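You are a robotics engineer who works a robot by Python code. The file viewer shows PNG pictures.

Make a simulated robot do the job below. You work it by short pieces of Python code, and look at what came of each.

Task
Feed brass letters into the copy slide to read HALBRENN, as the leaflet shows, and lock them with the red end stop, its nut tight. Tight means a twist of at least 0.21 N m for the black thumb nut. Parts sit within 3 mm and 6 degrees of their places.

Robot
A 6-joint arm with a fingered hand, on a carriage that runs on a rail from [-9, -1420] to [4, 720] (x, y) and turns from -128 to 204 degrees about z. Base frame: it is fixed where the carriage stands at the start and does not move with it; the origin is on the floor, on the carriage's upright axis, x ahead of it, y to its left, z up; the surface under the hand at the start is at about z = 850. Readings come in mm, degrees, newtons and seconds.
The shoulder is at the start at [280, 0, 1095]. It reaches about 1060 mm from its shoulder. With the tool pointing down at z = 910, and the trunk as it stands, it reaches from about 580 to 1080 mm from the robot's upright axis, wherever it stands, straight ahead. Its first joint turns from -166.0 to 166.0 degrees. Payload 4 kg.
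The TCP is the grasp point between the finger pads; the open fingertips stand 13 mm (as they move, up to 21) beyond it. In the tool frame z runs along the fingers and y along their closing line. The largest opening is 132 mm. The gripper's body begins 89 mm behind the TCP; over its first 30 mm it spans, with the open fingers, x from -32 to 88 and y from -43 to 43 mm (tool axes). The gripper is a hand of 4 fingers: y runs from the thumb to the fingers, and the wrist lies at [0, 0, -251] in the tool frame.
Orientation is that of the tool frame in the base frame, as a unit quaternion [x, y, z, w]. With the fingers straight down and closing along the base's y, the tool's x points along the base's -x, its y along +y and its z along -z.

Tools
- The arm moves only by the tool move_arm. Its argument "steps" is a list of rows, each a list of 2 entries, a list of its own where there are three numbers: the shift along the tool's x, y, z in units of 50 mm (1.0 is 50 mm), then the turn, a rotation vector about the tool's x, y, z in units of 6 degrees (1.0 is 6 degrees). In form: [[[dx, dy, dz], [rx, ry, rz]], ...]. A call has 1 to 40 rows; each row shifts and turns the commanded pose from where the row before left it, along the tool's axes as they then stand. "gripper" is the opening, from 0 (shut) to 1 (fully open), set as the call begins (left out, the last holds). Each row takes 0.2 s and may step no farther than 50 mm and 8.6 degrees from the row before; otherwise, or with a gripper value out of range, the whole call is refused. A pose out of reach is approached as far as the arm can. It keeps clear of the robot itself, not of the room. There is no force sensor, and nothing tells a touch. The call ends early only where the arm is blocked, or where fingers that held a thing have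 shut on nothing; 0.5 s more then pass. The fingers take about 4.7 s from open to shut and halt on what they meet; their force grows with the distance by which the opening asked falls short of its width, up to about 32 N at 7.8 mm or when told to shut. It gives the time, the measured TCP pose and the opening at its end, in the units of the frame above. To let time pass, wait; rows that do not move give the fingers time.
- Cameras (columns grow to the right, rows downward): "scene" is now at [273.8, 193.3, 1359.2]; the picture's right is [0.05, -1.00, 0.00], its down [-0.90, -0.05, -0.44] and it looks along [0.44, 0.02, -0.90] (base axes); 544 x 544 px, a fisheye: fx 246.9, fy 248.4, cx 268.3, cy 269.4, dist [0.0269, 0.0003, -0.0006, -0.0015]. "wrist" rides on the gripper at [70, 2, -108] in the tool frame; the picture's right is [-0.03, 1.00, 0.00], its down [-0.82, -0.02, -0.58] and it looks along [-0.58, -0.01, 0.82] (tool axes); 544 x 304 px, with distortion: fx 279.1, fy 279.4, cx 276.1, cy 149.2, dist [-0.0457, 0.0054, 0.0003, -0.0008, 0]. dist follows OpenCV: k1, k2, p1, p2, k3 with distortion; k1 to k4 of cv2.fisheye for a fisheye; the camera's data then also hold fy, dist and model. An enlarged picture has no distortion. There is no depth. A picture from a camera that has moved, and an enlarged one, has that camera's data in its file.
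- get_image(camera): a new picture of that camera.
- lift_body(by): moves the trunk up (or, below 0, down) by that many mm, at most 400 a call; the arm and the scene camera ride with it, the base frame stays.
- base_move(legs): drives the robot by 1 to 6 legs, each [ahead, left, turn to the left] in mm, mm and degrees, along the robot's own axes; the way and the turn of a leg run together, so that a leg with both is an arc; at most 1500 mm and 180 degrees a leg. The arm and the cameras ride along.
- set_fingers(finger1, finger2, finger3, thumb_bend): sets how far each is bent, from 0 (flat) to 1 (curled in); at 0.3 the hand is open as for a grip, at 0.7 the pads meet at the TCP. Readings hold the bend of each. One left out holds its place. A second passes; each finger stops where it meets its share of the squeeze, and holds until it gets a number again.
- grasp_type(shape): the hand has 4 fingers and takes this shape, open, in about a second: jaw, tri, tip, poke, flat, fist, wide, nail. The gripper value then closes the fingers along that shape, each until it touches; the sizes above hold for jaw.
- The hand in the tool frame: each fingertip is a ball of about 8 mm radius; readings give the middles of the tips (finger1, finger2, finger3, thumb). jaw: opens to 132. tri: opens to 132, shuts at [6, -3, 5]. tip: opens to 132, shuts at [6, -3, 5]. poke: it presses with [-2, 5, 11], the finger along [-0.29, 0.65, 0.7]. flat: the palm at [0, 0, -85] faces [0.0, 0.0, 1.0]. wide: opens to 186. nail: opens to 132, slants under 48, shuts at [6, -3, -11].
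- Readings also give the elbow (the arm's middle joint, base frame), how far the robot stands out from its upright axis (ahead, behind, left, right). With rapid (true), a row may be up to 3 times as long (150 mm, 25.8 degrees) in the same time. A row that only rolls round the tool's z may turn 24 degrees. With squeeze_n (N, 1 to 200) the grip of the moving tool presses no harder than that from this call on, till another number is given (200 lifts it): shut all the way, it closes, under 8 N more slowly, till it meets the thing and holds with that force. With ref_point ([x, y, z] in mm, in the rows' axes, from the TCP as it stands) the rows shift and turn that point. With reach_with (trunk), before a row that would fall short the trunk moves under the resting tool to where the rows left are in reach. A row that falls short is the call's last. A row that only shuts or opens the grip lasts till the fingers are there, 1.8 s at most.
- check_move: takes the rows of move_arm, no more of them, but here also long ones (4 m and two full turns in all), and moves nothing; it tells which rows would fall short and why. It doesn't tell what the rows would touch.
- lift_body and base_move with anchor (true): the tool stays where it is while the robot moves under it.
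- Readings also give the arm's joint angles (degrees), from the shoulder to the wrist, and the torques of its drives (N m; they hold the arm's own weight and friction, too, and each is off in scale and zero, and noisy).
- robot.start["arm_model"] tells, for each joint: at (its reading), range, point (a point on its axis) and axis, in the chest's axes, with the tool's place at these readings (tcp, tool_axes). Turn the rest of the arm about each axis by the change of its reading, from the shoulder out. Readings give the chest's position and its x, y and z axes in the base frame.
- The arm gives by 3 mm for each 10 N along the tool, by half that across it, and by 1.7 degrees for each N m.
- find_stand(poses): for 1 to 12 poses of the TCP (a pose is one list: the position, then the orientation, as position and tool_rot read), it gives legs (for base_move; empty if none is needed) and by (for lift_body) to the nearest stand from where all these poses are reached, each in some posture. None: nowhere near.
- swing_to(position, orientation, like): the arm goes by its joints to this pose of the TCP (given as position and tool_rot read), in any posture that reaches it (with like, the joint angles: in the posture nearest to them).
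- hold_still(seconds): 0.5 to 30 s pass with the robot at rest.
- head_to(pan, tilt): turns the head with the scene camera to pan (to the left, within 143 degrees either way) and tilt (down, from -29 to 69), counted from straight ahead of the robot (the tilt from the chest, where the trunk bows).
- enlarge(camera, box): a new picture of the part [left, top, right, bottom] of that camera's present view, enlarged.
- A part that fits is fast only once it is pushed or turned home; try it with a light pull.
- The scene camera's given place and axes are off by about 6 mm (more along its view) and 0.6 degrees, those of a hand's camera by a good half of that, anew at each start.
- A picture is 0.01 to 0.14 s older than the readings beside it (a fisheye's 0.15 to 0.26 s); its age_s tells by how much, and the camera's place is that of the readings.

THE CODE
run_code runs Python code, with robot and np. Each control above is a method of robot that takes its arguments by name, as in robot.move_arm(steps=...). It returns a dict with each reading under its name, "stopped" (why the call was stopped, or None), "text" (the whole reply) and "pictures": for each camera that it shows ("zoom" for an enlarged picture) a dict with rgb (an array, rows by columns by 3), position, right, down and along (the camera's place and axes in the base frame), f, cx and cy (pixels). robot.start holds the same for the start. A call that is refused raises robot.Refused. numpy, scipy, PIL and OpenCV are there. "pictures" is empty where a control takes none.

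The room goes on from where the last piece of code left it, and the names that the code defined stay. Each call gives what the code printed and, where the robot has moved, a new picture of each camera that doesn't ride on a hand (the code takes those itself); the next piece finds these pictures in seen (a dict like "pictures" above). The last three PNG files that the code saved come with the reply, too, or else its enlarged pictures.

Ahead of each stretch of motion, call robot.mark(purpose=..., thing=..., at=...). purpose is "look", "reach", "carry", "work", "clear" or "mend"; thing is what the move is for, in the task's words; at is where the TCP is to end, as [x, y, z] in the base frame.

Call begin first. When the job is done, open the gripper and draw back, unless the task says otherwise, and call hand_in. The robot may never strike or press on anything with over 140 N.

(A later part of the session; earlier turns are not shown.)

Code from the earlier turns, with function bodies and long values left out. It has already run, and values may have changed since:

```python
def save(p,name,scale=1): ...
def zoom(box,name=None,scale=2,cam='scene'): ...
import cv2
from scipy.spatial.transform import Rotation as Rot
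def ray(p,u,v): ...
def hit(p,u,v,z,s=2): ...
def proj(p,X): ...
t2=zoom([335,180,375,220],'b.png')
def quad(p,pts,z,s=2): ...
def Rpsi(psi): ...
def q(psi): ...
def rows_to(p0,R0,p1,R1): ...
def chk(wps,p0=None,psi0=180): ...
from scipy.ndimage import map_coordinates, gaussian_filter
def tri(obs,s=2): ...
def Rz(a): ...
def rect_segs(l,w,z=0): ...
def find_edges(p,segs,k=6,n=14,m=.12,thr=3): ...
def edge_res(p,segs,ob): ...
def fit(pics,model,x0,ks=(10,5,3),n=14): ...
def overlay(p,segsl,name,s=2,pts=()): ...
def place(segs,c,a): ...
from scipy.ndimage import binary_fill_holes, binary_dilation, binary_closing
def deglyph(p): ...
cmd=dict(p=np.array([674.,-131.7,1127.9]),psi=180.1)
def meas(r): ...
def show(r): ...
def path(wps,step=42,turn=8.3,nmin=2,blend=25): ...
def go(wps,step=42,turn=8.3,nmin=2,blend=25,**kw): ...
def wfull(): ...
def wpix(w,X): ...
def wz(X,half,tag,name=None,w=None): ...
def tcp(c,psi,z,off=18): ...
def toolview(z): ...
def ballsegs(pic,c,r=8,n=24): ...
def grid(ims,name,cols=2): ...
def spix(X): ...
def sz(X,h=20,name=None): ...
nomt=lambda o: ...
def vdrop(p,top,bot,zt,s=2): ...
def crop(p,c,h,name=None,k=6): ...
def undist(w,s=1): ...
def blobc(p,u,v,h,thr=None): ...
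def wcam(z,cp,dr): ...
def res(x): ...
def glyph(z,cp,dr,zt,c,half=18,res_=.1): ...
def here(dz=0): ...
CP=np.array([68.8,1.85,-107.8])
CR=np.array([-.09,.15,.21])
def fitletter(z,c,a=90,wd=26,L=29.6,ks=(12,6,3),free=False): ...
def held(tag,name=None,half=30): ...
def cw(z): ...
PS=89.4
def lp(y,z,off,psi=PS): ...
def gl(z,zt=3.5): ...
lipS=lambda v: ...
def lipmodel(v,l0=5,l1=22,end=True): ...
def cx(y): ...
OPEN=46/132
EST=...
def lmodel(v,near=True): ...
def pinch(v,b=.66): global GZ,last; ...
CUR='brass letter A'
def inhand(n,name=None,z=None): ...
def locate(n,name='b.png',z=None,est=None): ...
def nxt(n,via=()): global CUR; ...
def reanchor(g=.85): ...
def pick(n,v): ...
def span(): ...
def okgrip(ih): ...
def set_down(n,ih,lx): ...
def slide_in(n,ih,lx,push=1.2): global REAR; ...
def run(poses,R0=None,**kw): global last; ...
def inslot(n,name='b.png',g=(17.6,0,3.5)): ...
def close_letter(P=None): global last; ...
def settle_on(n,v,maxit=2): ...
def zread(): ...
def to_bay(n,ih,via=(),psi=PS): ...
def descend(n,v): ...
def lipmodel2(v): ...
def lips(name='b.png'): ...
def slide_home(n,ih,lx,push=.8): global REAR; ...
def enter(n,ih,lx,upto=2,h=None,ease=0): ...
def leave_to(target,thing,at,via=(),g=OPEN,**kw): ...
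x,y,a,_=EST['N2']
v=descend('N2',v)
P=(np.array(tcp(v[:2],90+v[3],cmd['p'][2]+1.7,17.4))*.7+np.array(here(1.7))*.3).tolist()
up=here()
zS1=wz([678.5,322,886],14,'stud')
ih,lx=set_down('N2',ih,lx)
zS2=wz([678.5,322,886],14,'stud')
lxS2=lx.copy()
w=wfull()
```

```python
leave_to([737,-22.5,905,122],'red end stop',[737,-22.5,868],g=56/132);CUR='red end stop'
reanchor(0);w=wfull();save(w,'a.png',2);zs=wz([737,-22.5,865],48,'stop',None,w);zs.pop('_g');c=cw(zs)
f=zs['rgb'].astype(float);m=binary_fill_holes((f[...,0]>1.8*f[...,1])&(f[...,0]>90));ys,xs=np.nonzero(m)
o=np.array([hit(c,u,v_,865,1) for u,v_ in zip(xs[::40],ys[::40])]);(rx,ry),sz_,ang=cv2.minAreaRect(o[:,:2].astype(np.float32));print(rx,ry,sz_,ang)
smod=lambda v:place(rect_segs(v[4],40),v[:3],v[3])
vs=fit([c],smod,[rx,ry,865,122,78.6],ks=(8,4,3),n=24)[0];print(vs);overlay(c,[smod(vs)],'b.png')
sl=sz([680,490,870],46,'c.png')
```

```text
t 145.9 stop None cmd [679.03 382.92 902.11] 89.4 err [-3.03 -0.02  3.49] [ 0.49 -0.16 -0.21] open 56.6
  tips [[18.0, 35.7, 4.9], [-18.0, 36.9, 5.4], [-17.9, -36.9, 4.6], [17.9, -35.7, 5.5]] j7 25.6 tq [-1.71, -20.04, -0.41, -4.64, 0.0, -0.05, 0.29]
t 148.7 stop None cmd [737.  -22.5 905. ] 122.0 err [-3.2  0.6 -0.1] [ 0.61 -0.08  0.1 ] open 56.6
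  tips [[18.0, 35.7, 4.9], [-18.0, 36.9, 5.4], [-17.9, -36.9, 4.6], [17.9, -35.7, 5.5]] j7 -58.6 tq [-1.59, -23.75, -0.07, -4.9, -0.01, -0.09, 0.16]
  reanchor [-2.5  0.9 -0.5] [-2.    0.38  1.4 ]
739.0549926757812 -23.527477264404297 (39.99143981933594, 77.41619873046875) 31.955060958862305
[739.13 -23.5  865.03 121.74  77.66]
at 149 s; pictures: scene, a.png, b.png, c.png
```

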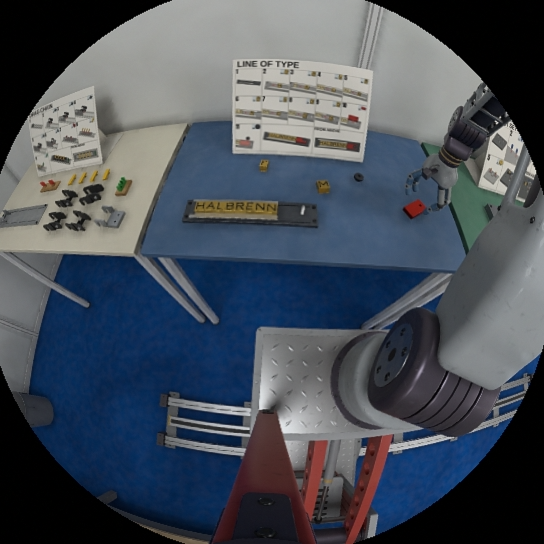

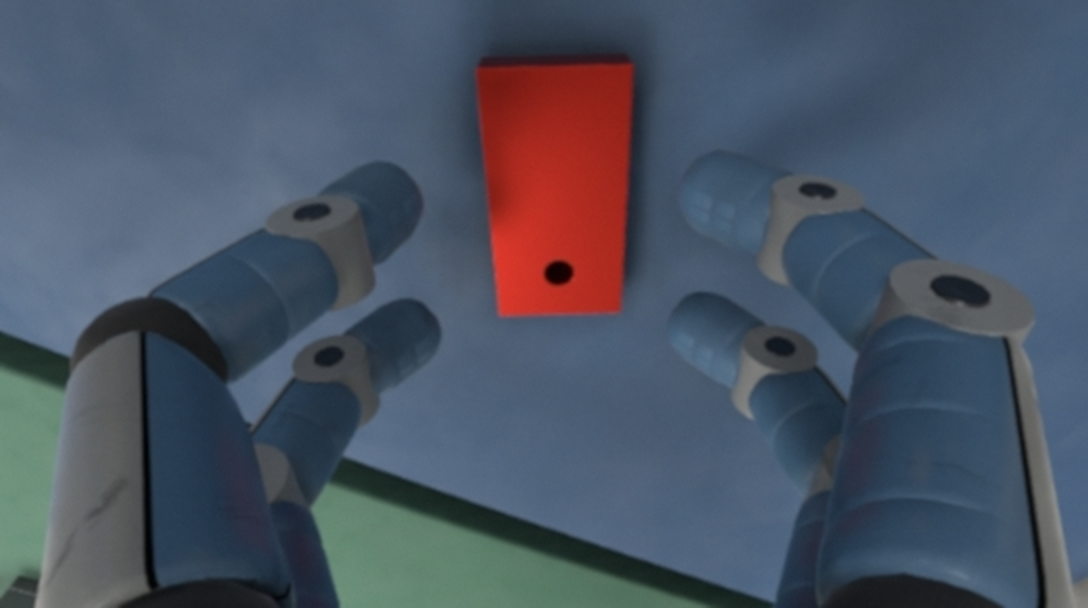

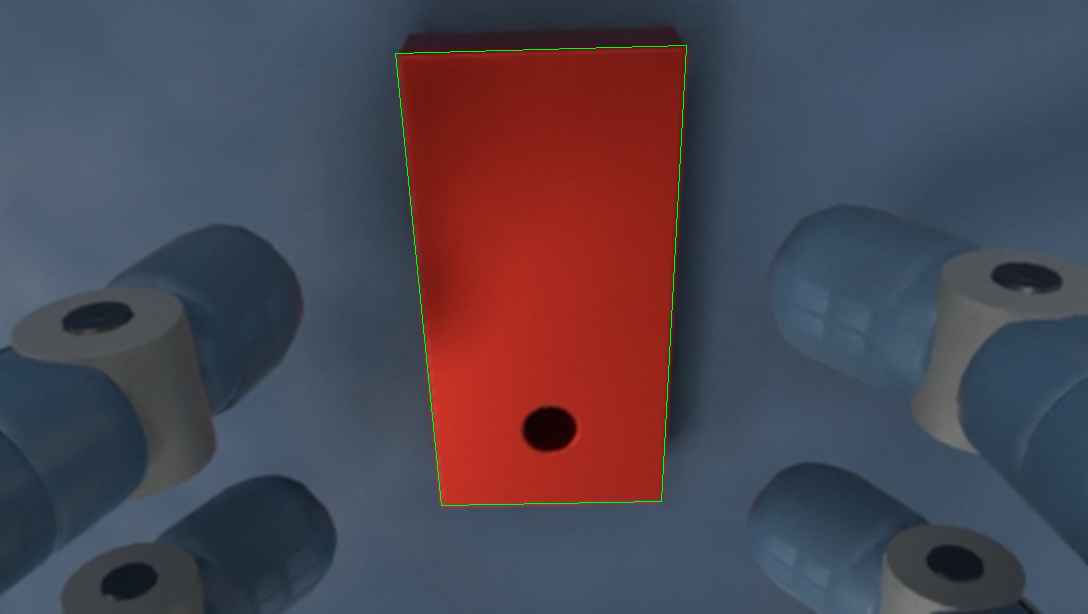

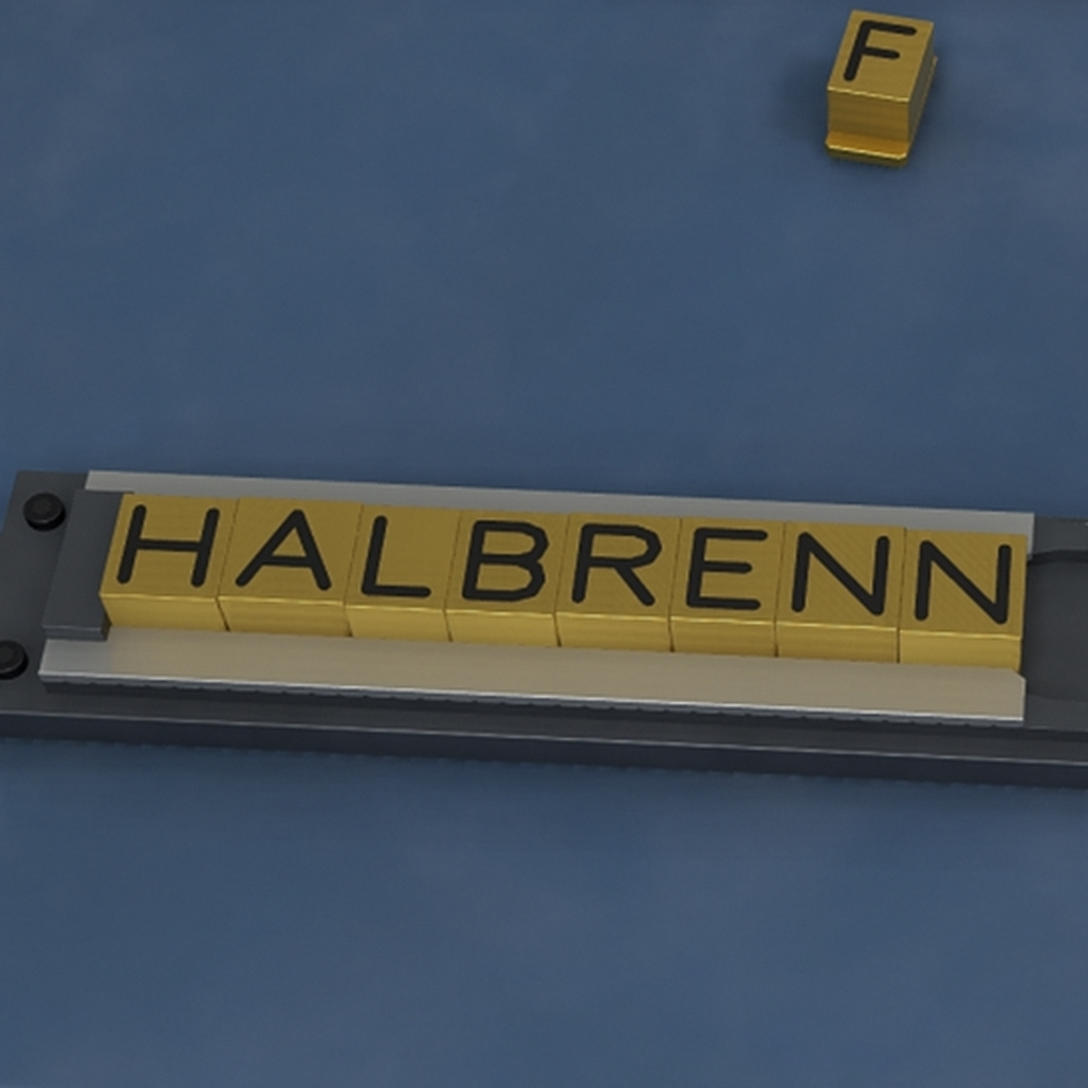

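```python
print(zread());gz=.5*(vs[2]+2.5)+.5*(cmd['p'][2]+868.2-zread());print(gz)
go([[vs[0]-.5,vs[1],gz+12,vs[3]],[vs[0]-.5,vs[1],gz,vs[3]]],step=14,gripper=50/132,R0=Rot.from_rotvec(np.radians([.27,0,0])).as_matrix()@Rpsi(cmd['psi']))
def stop_in_hand(name='b.png',g=(0,0,2.5,0)):
    z=wz(cmd['p']+Rpsi(cmd['psi'])@[6,0,3],40,'stoph');z.pop('_g');t=wcam(z,CP,CR)
    f=z['rgb'].astype(float);m=(f[...,0]>1.8*f[...,1])&(f[...,0]>75);hm=binary_fill_holes(m)&~m;k,l,st,ce=cv2.connectedComponentsWithStats(hm.astype(np.uint8));i=1+st[1:,4].argmax()
    h0=hit(t,*ce[i],g[2],1)
    v=fit([t],lambda v:smod([v[0],v[1],g[2],v[2],77.7]),[h0[0]+23.2,h0[1],0],ks=(8,4),n=30)[0];v=fit([t],smod,[v[0],v[1],g[2],v[2],77.7],ks=(4,3),n=30)[0]
    h=hit(t,*ce[i],v[2],1);overlay(t,[smod(v)],name,pts=[h]);print('stop',v,'hole',h);return v,h
sv,sh=stop_in_hand();print(zread()-865.8)
```

```text
905.55
867.5898279562366
t 150.3 stop None cmd [738.63 -23.5  867.59] 121.7 err [-0.43 -0.6   0.71] [-0.1   0.06 -0.15] open 50.3
  tips [[17.8, 33.0, 5.2], [-18.0, 32.2, 5.7], [-17.4, -33.0, 5.2], [17.5, -31.5, 4.3]] j7 -57.2 tq [-1.76, -24.22, -0.19, -4.56, -0.07, -0.15, 0.23]
stop [ 1.32 -0.6   3.27 -0.2  77.44] hole [-21.36  -0.62   3.27]
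1.8000000000000682
at 150 s; pictures: scene, b.png
```

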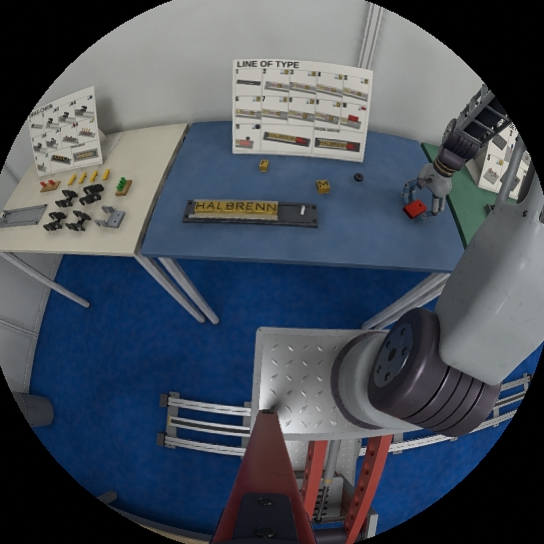

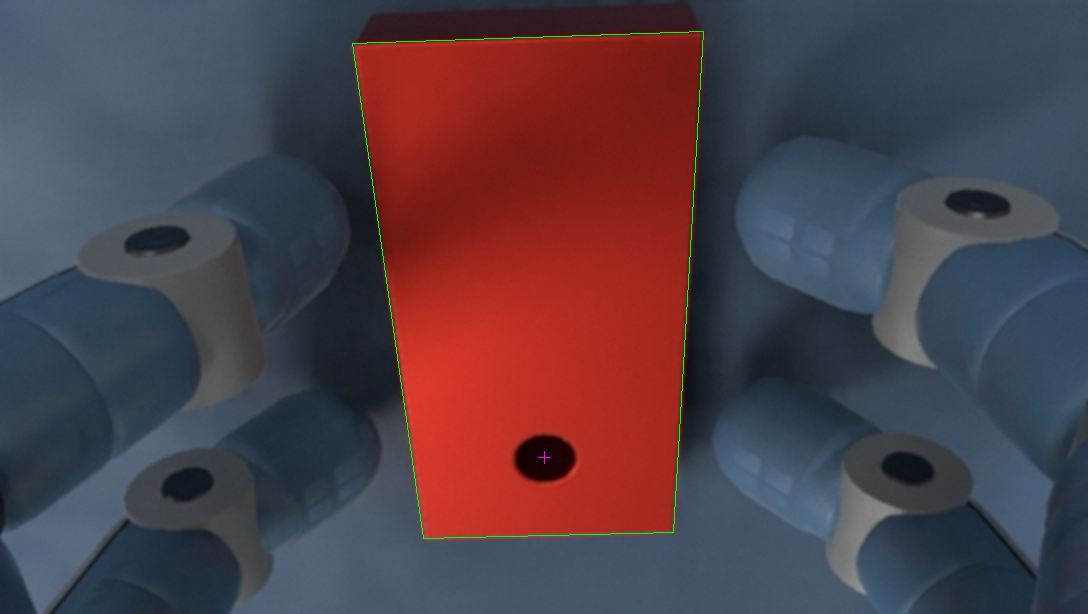

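```python
run([here()],gripper=35/132,squeeze_n=20)
sv,sh=stop_in_hand();assert span()>48 and 0.5<sv[2]<5.5
reanchor(.6)
robot.mark(purpose='carry',thing=CUR,at=[678,344,879])
psi=PS+.1+sv[3];o=Rpsi(psi)@[sh[0],sh[1],0];T=[677.9-o[0],321.9-o[1]]
up=here();up[2]=928
go([up,[*T,930,psi],[*T,909+sv[2],psi]],step=32,blend=18)
w=wfull();save(w,'a.png',2);sv,sh=stop_in_hand(None);mS=wz([679,383,870],24,'mouth','b.png',w);reanchor(0);sz([680,345,885],22);sS=sz([680,345,885],22,'c.png')
```

```text
t 151.6 stop None cmd [738.63 -23.5  867.59] 121.7 err [-0.53 -0.6   0.41] [ 0.06  0.1  -0.05] open 37.4
  tips [[18.0, 25.3, 4.2], [-17.1, 24.9, 5.6], [-18.1, -25.2, 5.2], [18.0, -25.2, 3.8]] j7 -57.2 tq [-1.81, -24.84, -0.36, -4.62, -0.01, -0.08, 0.18]
stop [ 0.98 -0.24  2.84  0.11 77.69] hole [-21.8   -0.37   2.84]
  reanchor [ 0.17 -0.3   0.01] [-0.01  0.32 -0.89]
t 155.4 stop None cmd [678.42 343.7  911.84] 89.6 err [-2.82 -1.    0.96] [-0.24 -0.24  0.06] open 37.4
  tips [[18.5, 25.4, 4.4], [-17.1, 24.9, 5.6], [-18.1, -25.2, 5.2], [17.6, -25.2, 4.5]] j7 21.4 tq [-1.1, -20.2, -0.39, -5.08, 0.06, -0.17, 0.06]
stop [ 0.48 -0.35  3.63  0.05 77.91] hole [-22.31  -0.35   3.63]
  reanchor [-2.12 -0.7   0.56] [-0.69  0.12  2.96]
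at 155 s; pictures: scene, a.png, b.png, c.png
```

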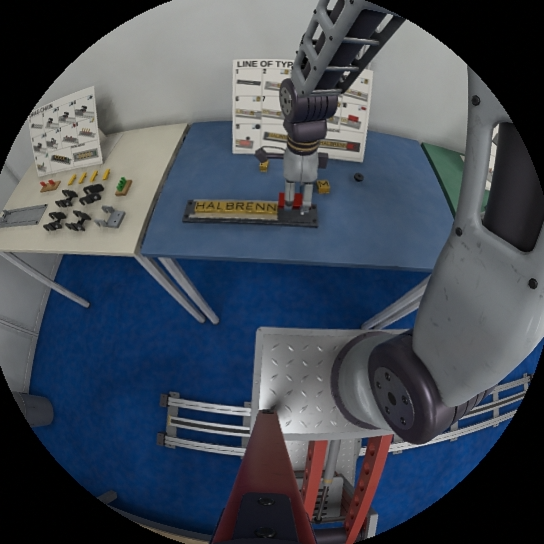

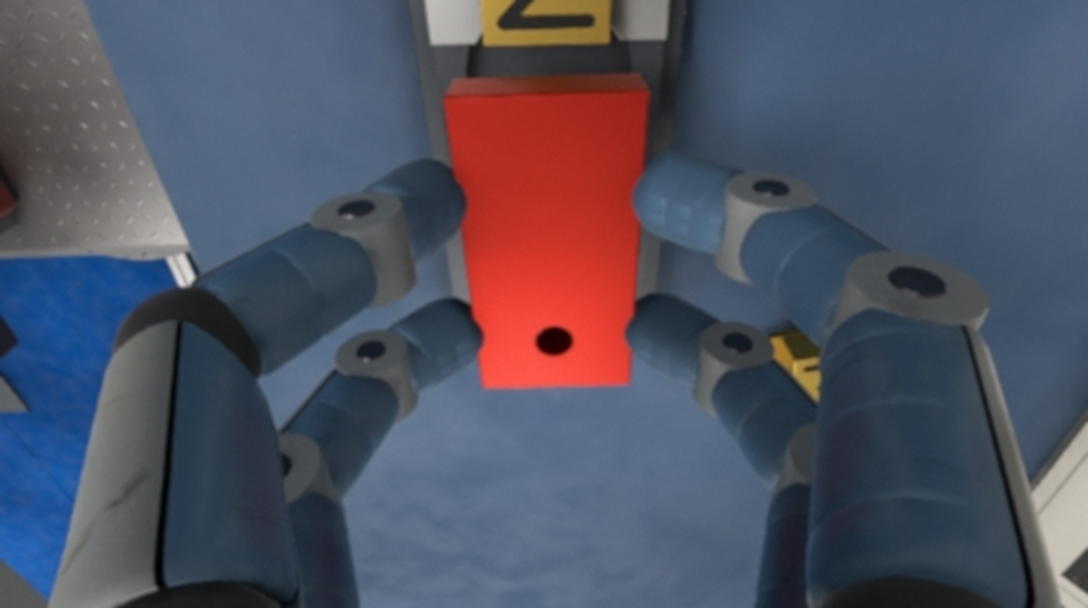

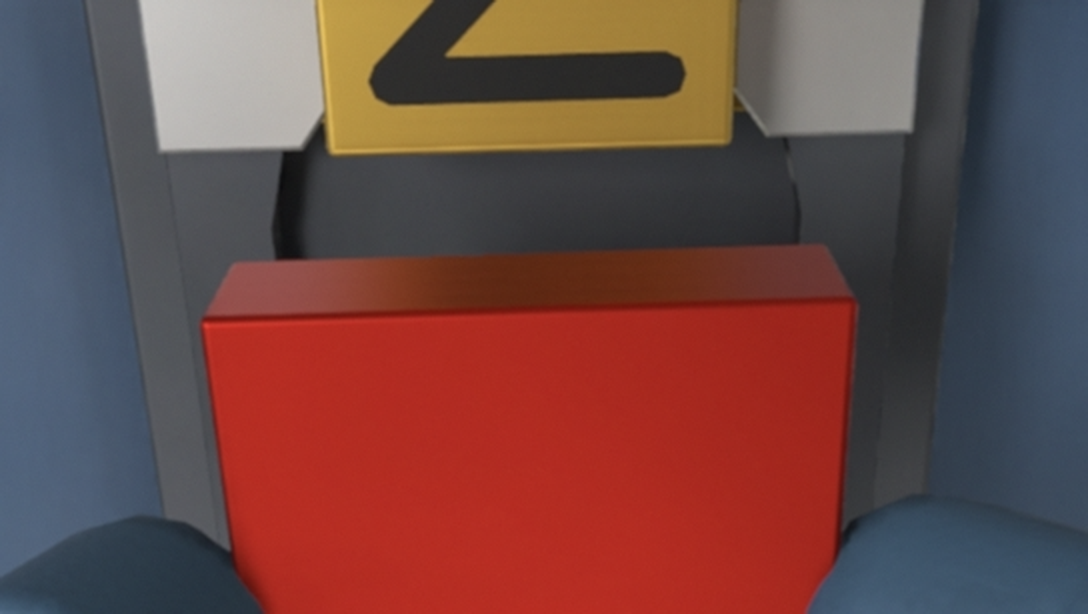

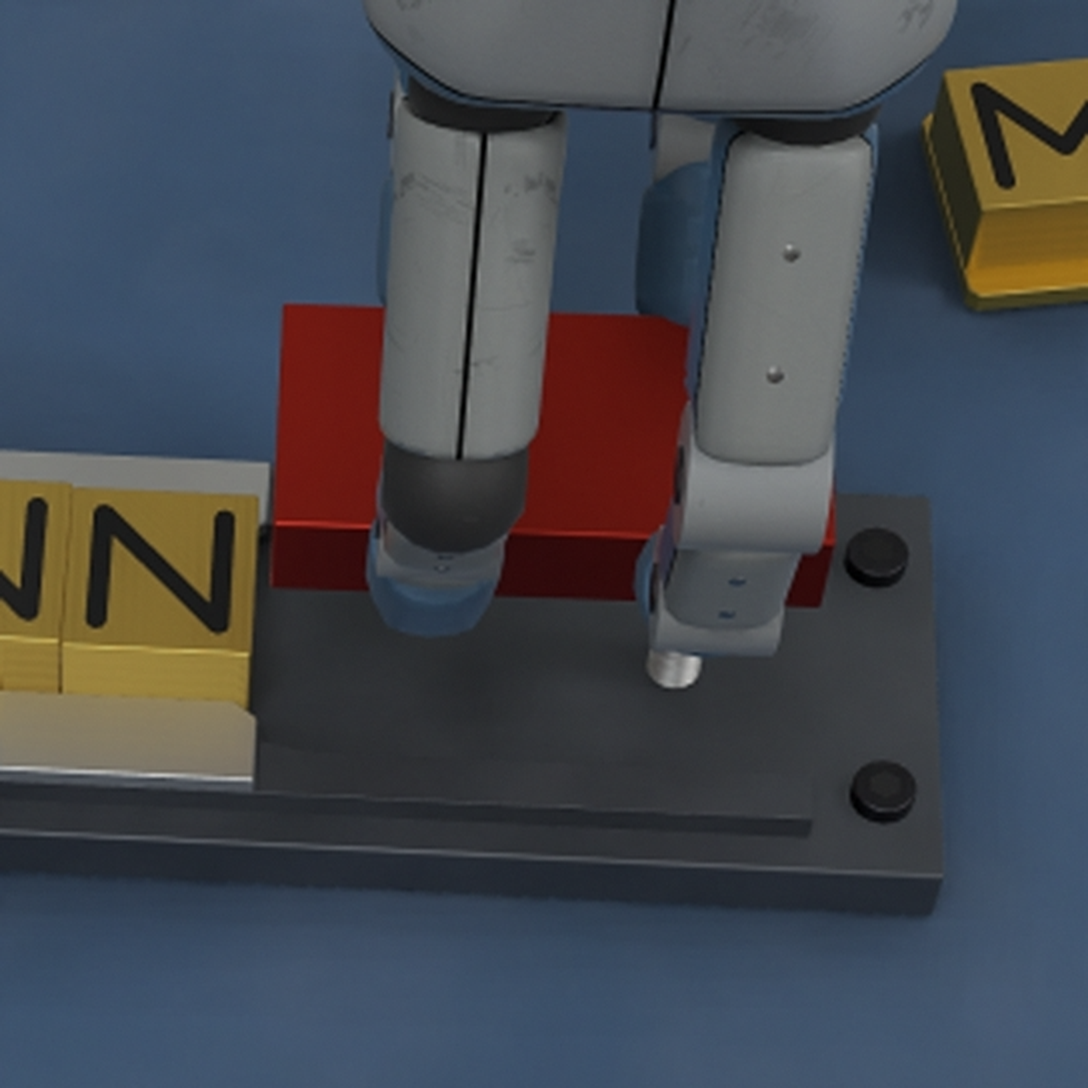

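```python
c=cw(mS)
def lm3(v):
    S=[]
    for s in(1,-1): S+=[[[s*30.2,1,0],[s*30.2,11,0]],[[s*19.5,0,0],[s*29.5,0,0]]]
    return place(np.array(S,float),v[:3],v[3])
a,b=hit(c,161,151,866),hit(c,912,131,866);print((a+b)/2,b-a)
lx=fit([c],lm3,[*((a+b)/2),-.5],ks=(5,3))[0];print('lips',lx)
hole=cmd['p']+Rpsi(cmd['psi'])@sh;stud=lx[:3]+Rz(-.55)@[0,-62.8,20.6];print('hole',hole,'stud',stud)
a,b=hit(c,202,320,hole[2]),hit(c,858,300,hole[2]);print('stop end',(a+b)/2,b-a,'N end',hit(c,530,150,lx[2]+11))
a,b=hit(c,233,262,hole[2]-14),hit(c,824,243,hole[2]-14);print('stop end low',(a+b)/2,b-a)
# stud relative to lips as seen earlier by the same camera
for z in (zS1,zS2):
    g=z['rgb'].astype(float).mean(2);m=gaussian_filter(g,1)>215;k,l,st,ce=cv2.connectedComponentsWithStats(m.astype(np.uint8))
    if k>1:
        i=1+st[1:,4].argmax();L0=lxS2 if z is zS2 else np.array([679.21,383.52,865.74]);print('rel',hit(cw(z),*ce[i],L0[2]+20.6,1)-L0[:3],st[i,4])
# scene
print('scene lips',hit(sS,269,464,870.5),hit(sS,254,779,870.5),'stud',hit(sS,674,669,863.1))
zt=870.5+hole[2]-lx[2];print('scene stop',hit(sS,283,304,zt),hit(sS,274,522,zt),hit(sS,835,542,zt))
z=wz([679,325,866],36,'plate','a.png',w)
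```

```text
[678.91 385.25 866.  ] [60.19 -0.72  0.  ]
lips [678.81 385.21 865.63  -0.71]
hole [677.92 321.4  908.22] stud [678.2  322.41 886.23]
stop end [678.64 383.23 908.22] [40.17 -0.28  0.  ] N end [678.61 386.54 876.63]
stop end low [678.44 383.33 894.22] [40.02 -0.24  0.  ]
rel [ -0.27 -63.45  20.6 ] 2460
rel [ -0.25 -63.7   20.6 ] 2358
scene lips [709.08 383.88 870.5 ] [648.91 384.28 870.5 ] stud [678.36 320.76 863.1 ]
scene stop [701.15 383.2  913.09] [660.92 383.3  913.09] [661.14 304.86 913.09]
at 155 s; pictures: a.png
```

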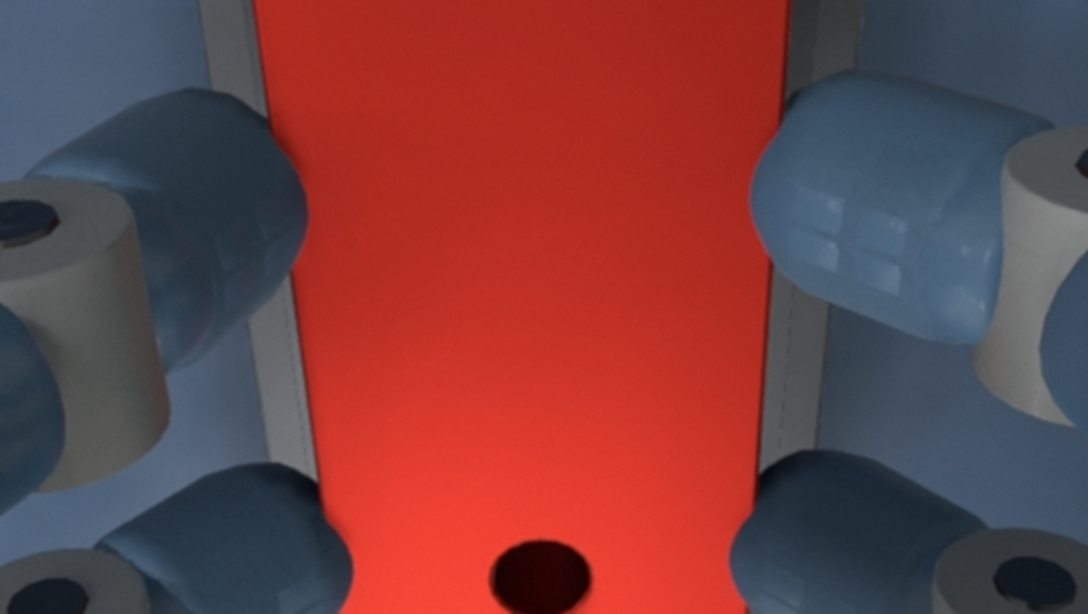

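```python
z0=zread()-cmd['p'][2]
run([here(-4),here(-8),here(-10.5),here(-12.5)]);print(zread()-cmd['p'][2]-z0)
sv,sh=stop_in_hand('a.png');mS=wz([679,383,870],24,'mouth','b.png');c=cw(mS)
lx=fit([c],lm3,lx,ks=(16,8,3))[0];print('lips',lx,'end',cmd['p']+Rpsi(cmd['psi'])@(sv[:3]+[sv[4]/2,0,0]))
```

```text
t 156.5 stop None cmd [678.42 343.7  899.34] 89.6 err [-1.02 -0.9   0.66] [-0.24 -0.24  0.23] open 37.4
  tips [[18.5, 25.4, 4.4], [-17.1, 24.9, 5.6], [-18.1, -25.2, 5.2], [17.6, -25.2, 4.5]] j7 21.2 tq [-1.08, -20.58, -0.35, -4.43, 0.02, -0.32, 0.14]
-0.6999999999999318
stop [ 0.39 -0.41  3.72  0.12 78.05] hole [-22.45  -0.46   3.72]
lips [677.85 385.57 866.53  -0.81] end [678.27 383.12 895.62]
at 157 s; pictures: scene, a.png, b.png
```

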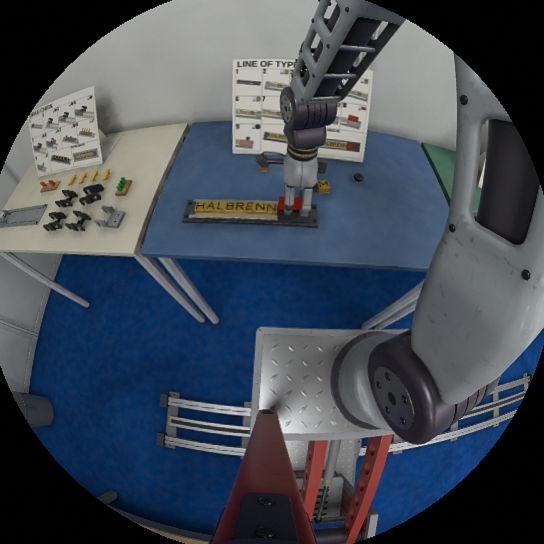

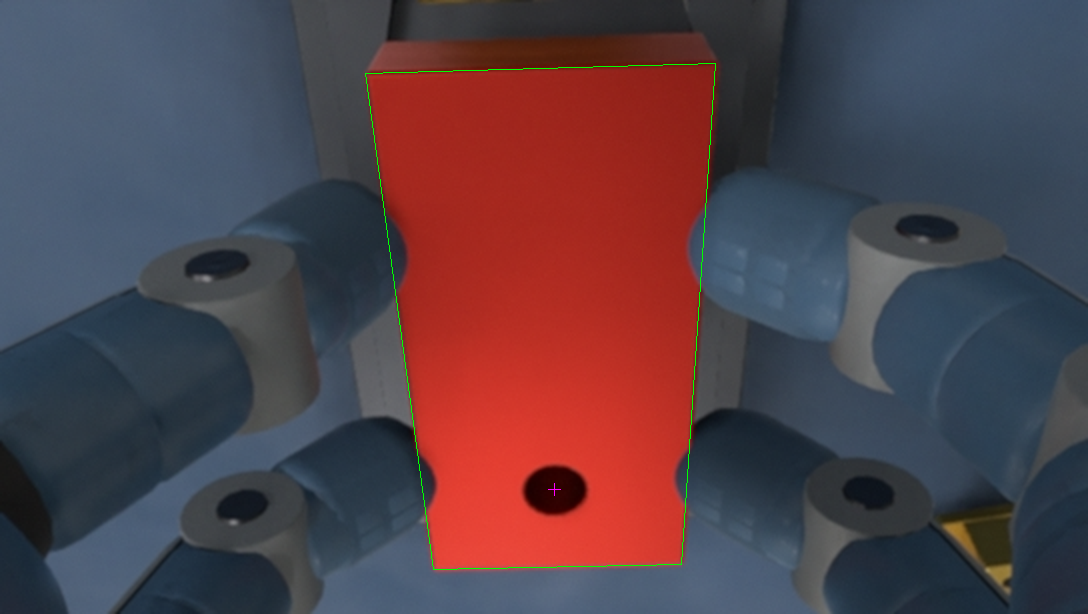

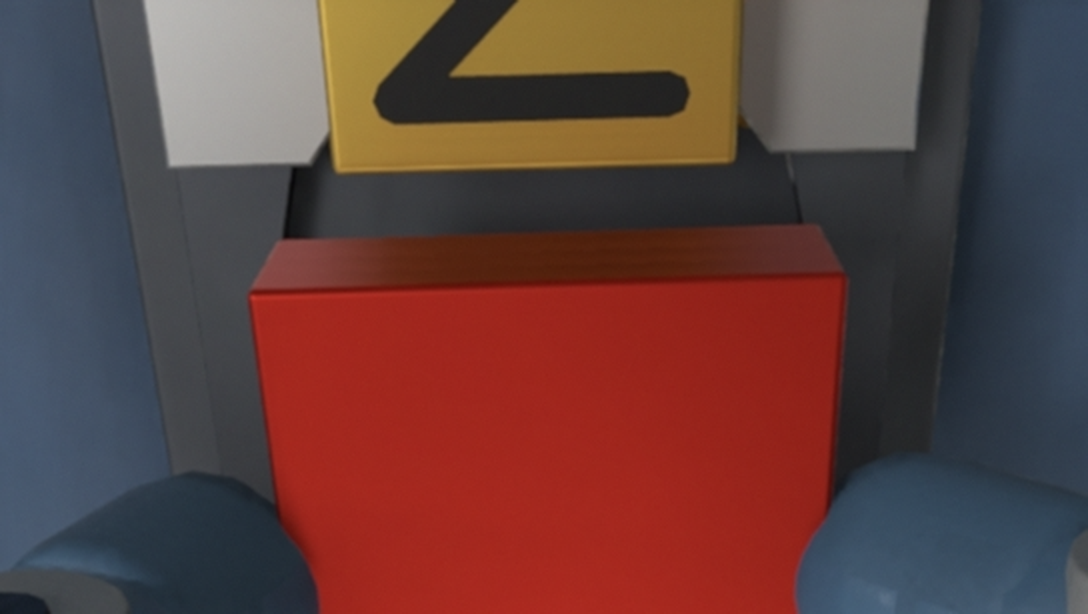

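```python
P=np.array(here())
run([P+[-.4,.4,-d,0] for d in (3,8,13,17,20,21.8)]);print(zread()-cmd['p'][2]-z0)
w=wfull();save(w,'a.png',2);mS=wz([679,383,870],24,'mouth','b.png',w);c=cw(mS)
lx=fit([c],lm3,lx,ks=(16,8,3))[0];print('lips',lx,'top over lips',cmd['p'][2]-sv[2]-lx[2]);zS4=wz([678.5,322,882],14,'stud','c.png',w)
```

```text
t 158.2 stop None cmd [678.02 344.1  877.54] 89.6 err [-1.02  0.    3.66] [ 0.08 -0.24  0.23] open 37.7
  tips [[18.1, 25.2, 3.5], [-17.7, 26.1, 4.9], [-18.1, -25.2, 5.2], [18.1, -25.2, 4.4]] j7 20.6 tq [-1.2, -18.5, -0.1, -3.63, 0.19, -0.18, 0.09]
1.2000000000000455
lips [679.2  384.85 865.4   -0.86] top over lips 8.416101263661972
at 158 s; pictures: scene, a.png, b.png, c.png
```

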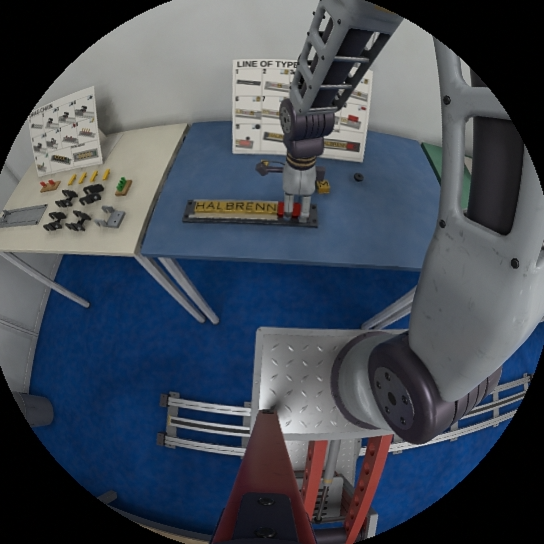

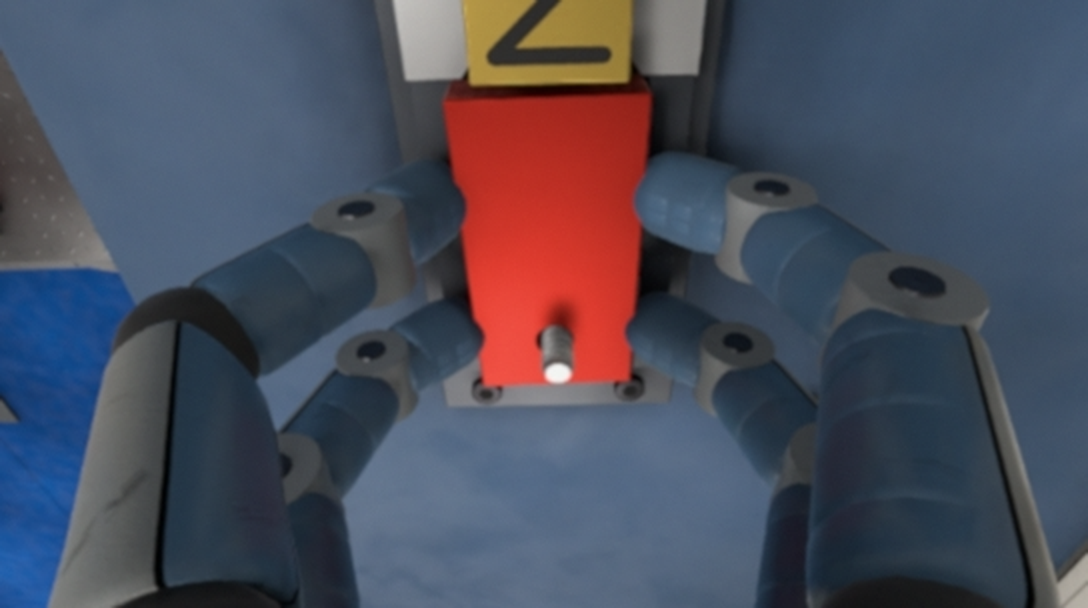

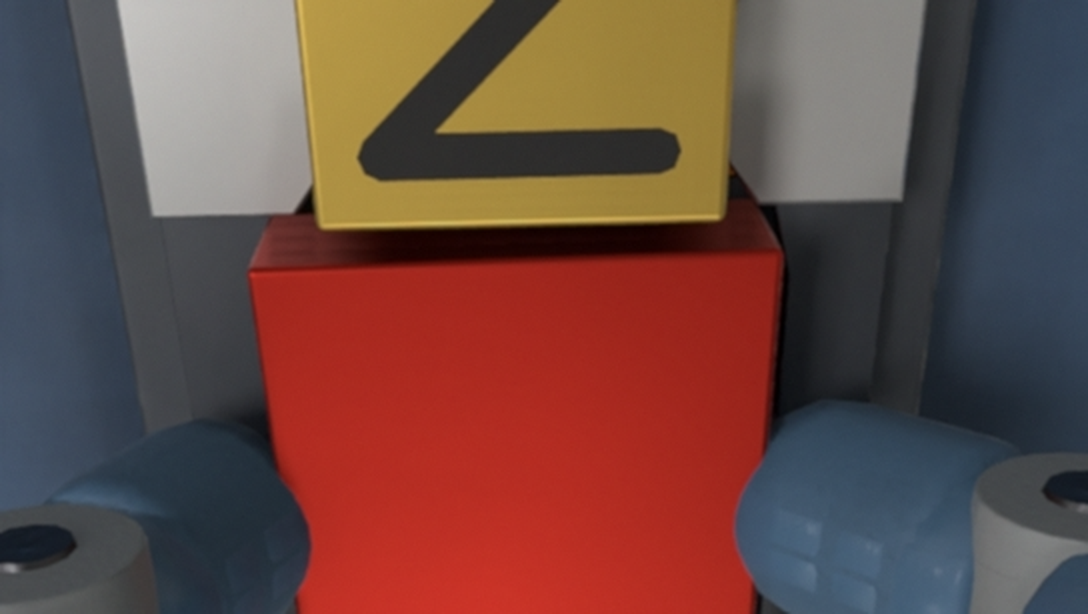

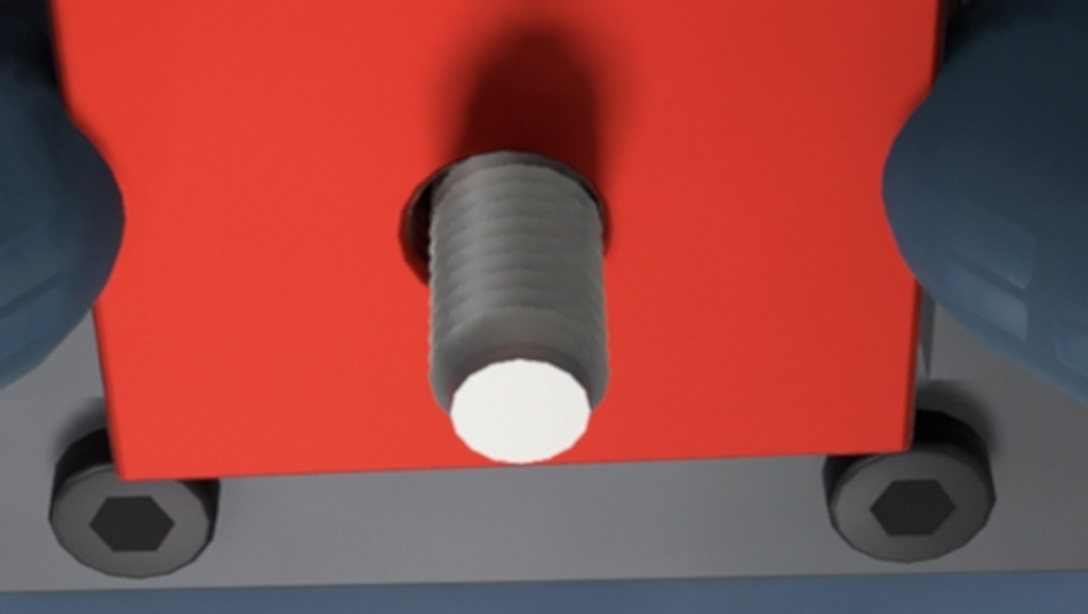

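```python
robot.mark(purpose='clear',thing=CUR,at=here(24)[:3])
P=np.array(here())+[.5,.2,0,0];run([P,P+[0,0,1,0],P+[0,0,9,0],P+[0,0,24,0]],gripper=54/132)
CUR='black thumb nut';robot.mark(purpose='reach',thing=CUR,at=[834.5,145,869])
go([here(20),[834.5,145,922,170],[834.5,145,903,170]],step=45,gripper=36/132)
reanchor(0);w=wfull();save(w,'a.png',2);zn=wz([834.5,145,865],22,'nut','b.png',w);sz([680,345,870],22);sS=sz([680,345,870],22,'c.png')
```

```text
t 160.2 stop None cmd [678.52 344.3  901.54] 89.6 err [-0.32 -0.9   0.56] [-0.24 -0.24  0.23] open 53.5
  tips [[18.0, 35.3, 6.0], [-17.4, 36.2, 5.3], [-18.0, -35.3, 6.7], [18.3, -35.4, 4.7]] j7 21.4 tq [-1.22, -19.63, -0.86, -4.13, 0.03, -0.02, 0.1]
t 163.2 stop None cmd [834.5 145.  903. ] 170.0 err [-0.7 -0.7  0.9] [ 0.09 -0.24 -0.1 ] open 34.8
  tips [[17.9, 26.1, 6.4], [-17.0, 26.3, 4.7], [-17.8, -26.9, 5.1], [17.7, -26.2, 4.9]] j7 -85.1 tq [-1.21, -26.64, -0.65, -5.56, -0.06, -0.19, 0.16]
  reanchor [-0.  -0.4  0.5] [ 1.19  0.18 -0.2 ]
at 163 s; pictures: scene, a.png, b.png, c.png
```

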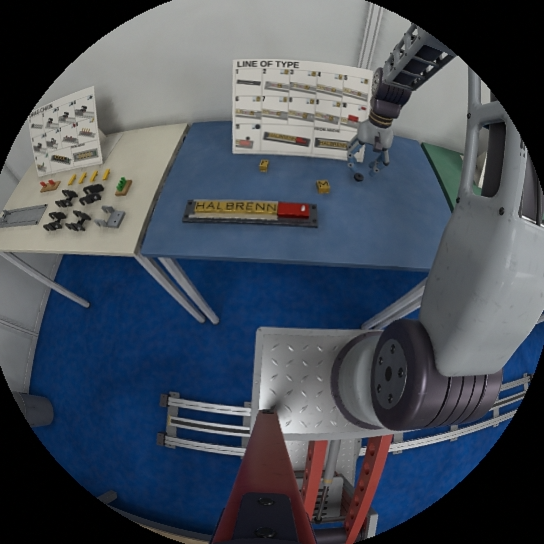

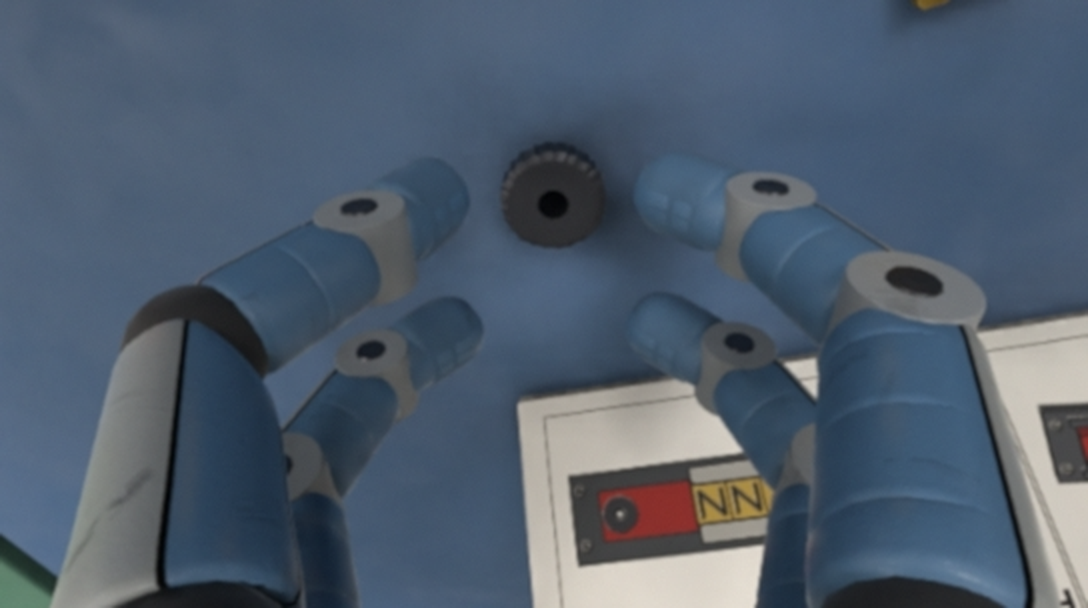

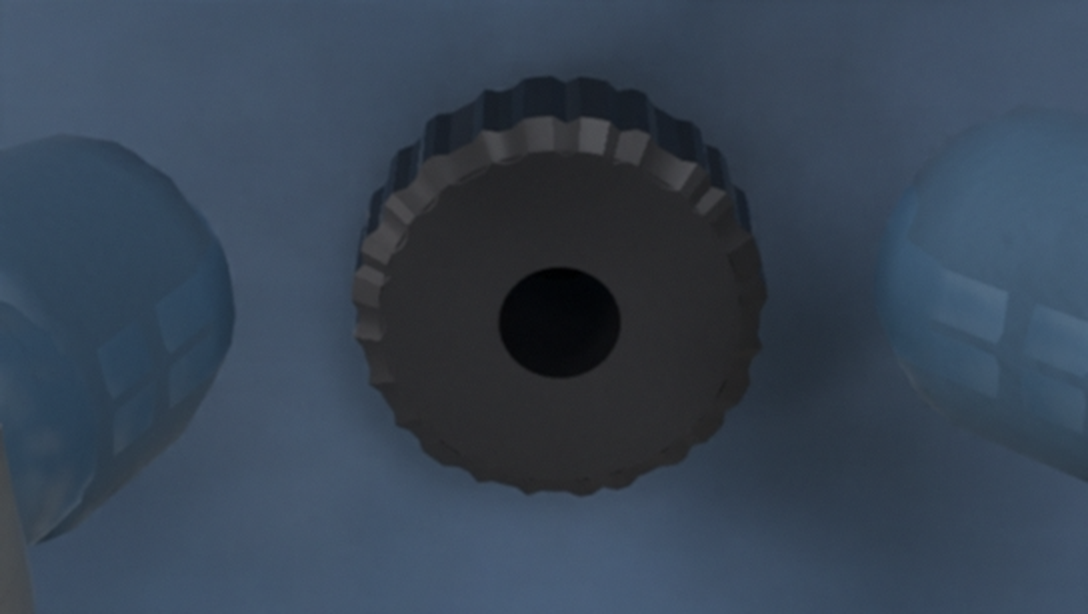

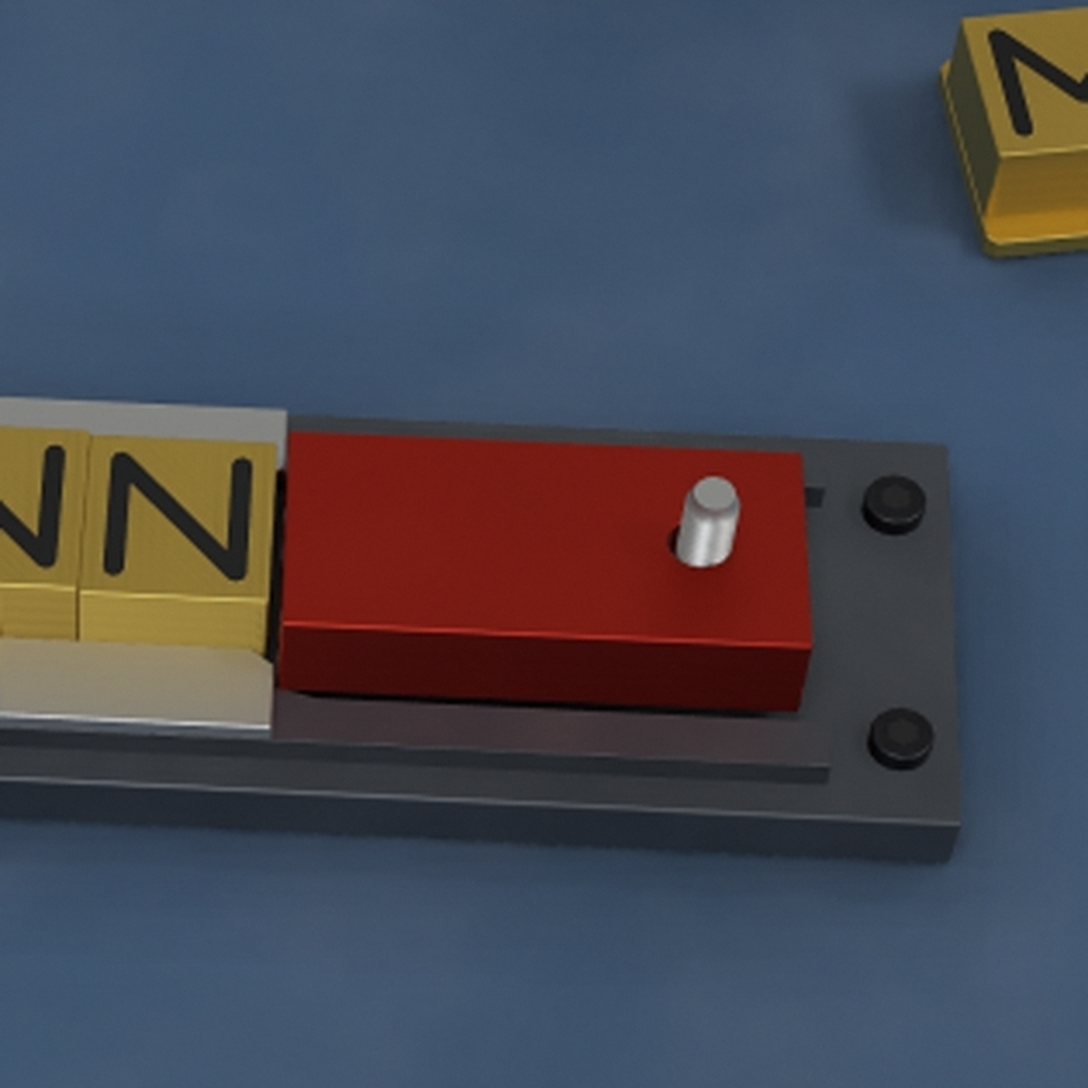

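```python
print('lips',hit(sS,287,411,870.5),hit(sS,271,726,870.5),'stud top',hit(sS,714,495,891))
for zt in (877.1,879,881):
    Q=np.array([hit(sS,u,v_,zt) for u,v_ in[(290,432),(802,454),(812,643),(285,624)]]);print(zt,Q[:,:2].ravel(),'left c',(Q[0]+Q[3])[0]/2,'w',Q[0,0]-Q[3,0],'right c',(Q[1]+Q[2])[0]/2,'w',Q[1,0]-Q[2,0])
print('N',[(hit(sS,270,443,zt)+hit(sS,262,599,zt))/2 for zt in (881.1,882)])
crop(sS,(330,590),100,'a.png',5);crop(sS,(740,600),100,'b.png',5)
print(vdrop(t2,(416,738),(389,795),867),vdrop(t2,(260,563),(236,622),867))
```

```text
lips [709.13 384.01 870.5 ] [648.94 384.56 870.5 ] stud top [678.15 321.21 891.  ]
877.1 [699.19 383.5  698.66 305.73 662.9  305.14 662.64 383.14] left c 680.9166049585879 w 36.546017607747785 right c 680.7813675614327 w 35.763483078851664
879 [697.52 383.52 697.   306.06 661.37 305.47 661.12 383.17] left c 679.320791746762 w 36.40198642447717 right c 679.1860873325036 w 35.62253593541709
881 [695.77 383.54 695.24 306.4  659.77 305.82 659.52 383.19] left c 677.6409883658926 w 36.25037465261346 right c 677.5068449862624 w 35.47417052127537
N [array([678.64, 386.61, 881.1 ]), array([677.89, 386.61, 882.  ])]
(np.float64(13.5), np.float64(0.5)) (np.float64(13.5), np.float64(0.9))
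at 163 s; pictures: a.png, b.png
```

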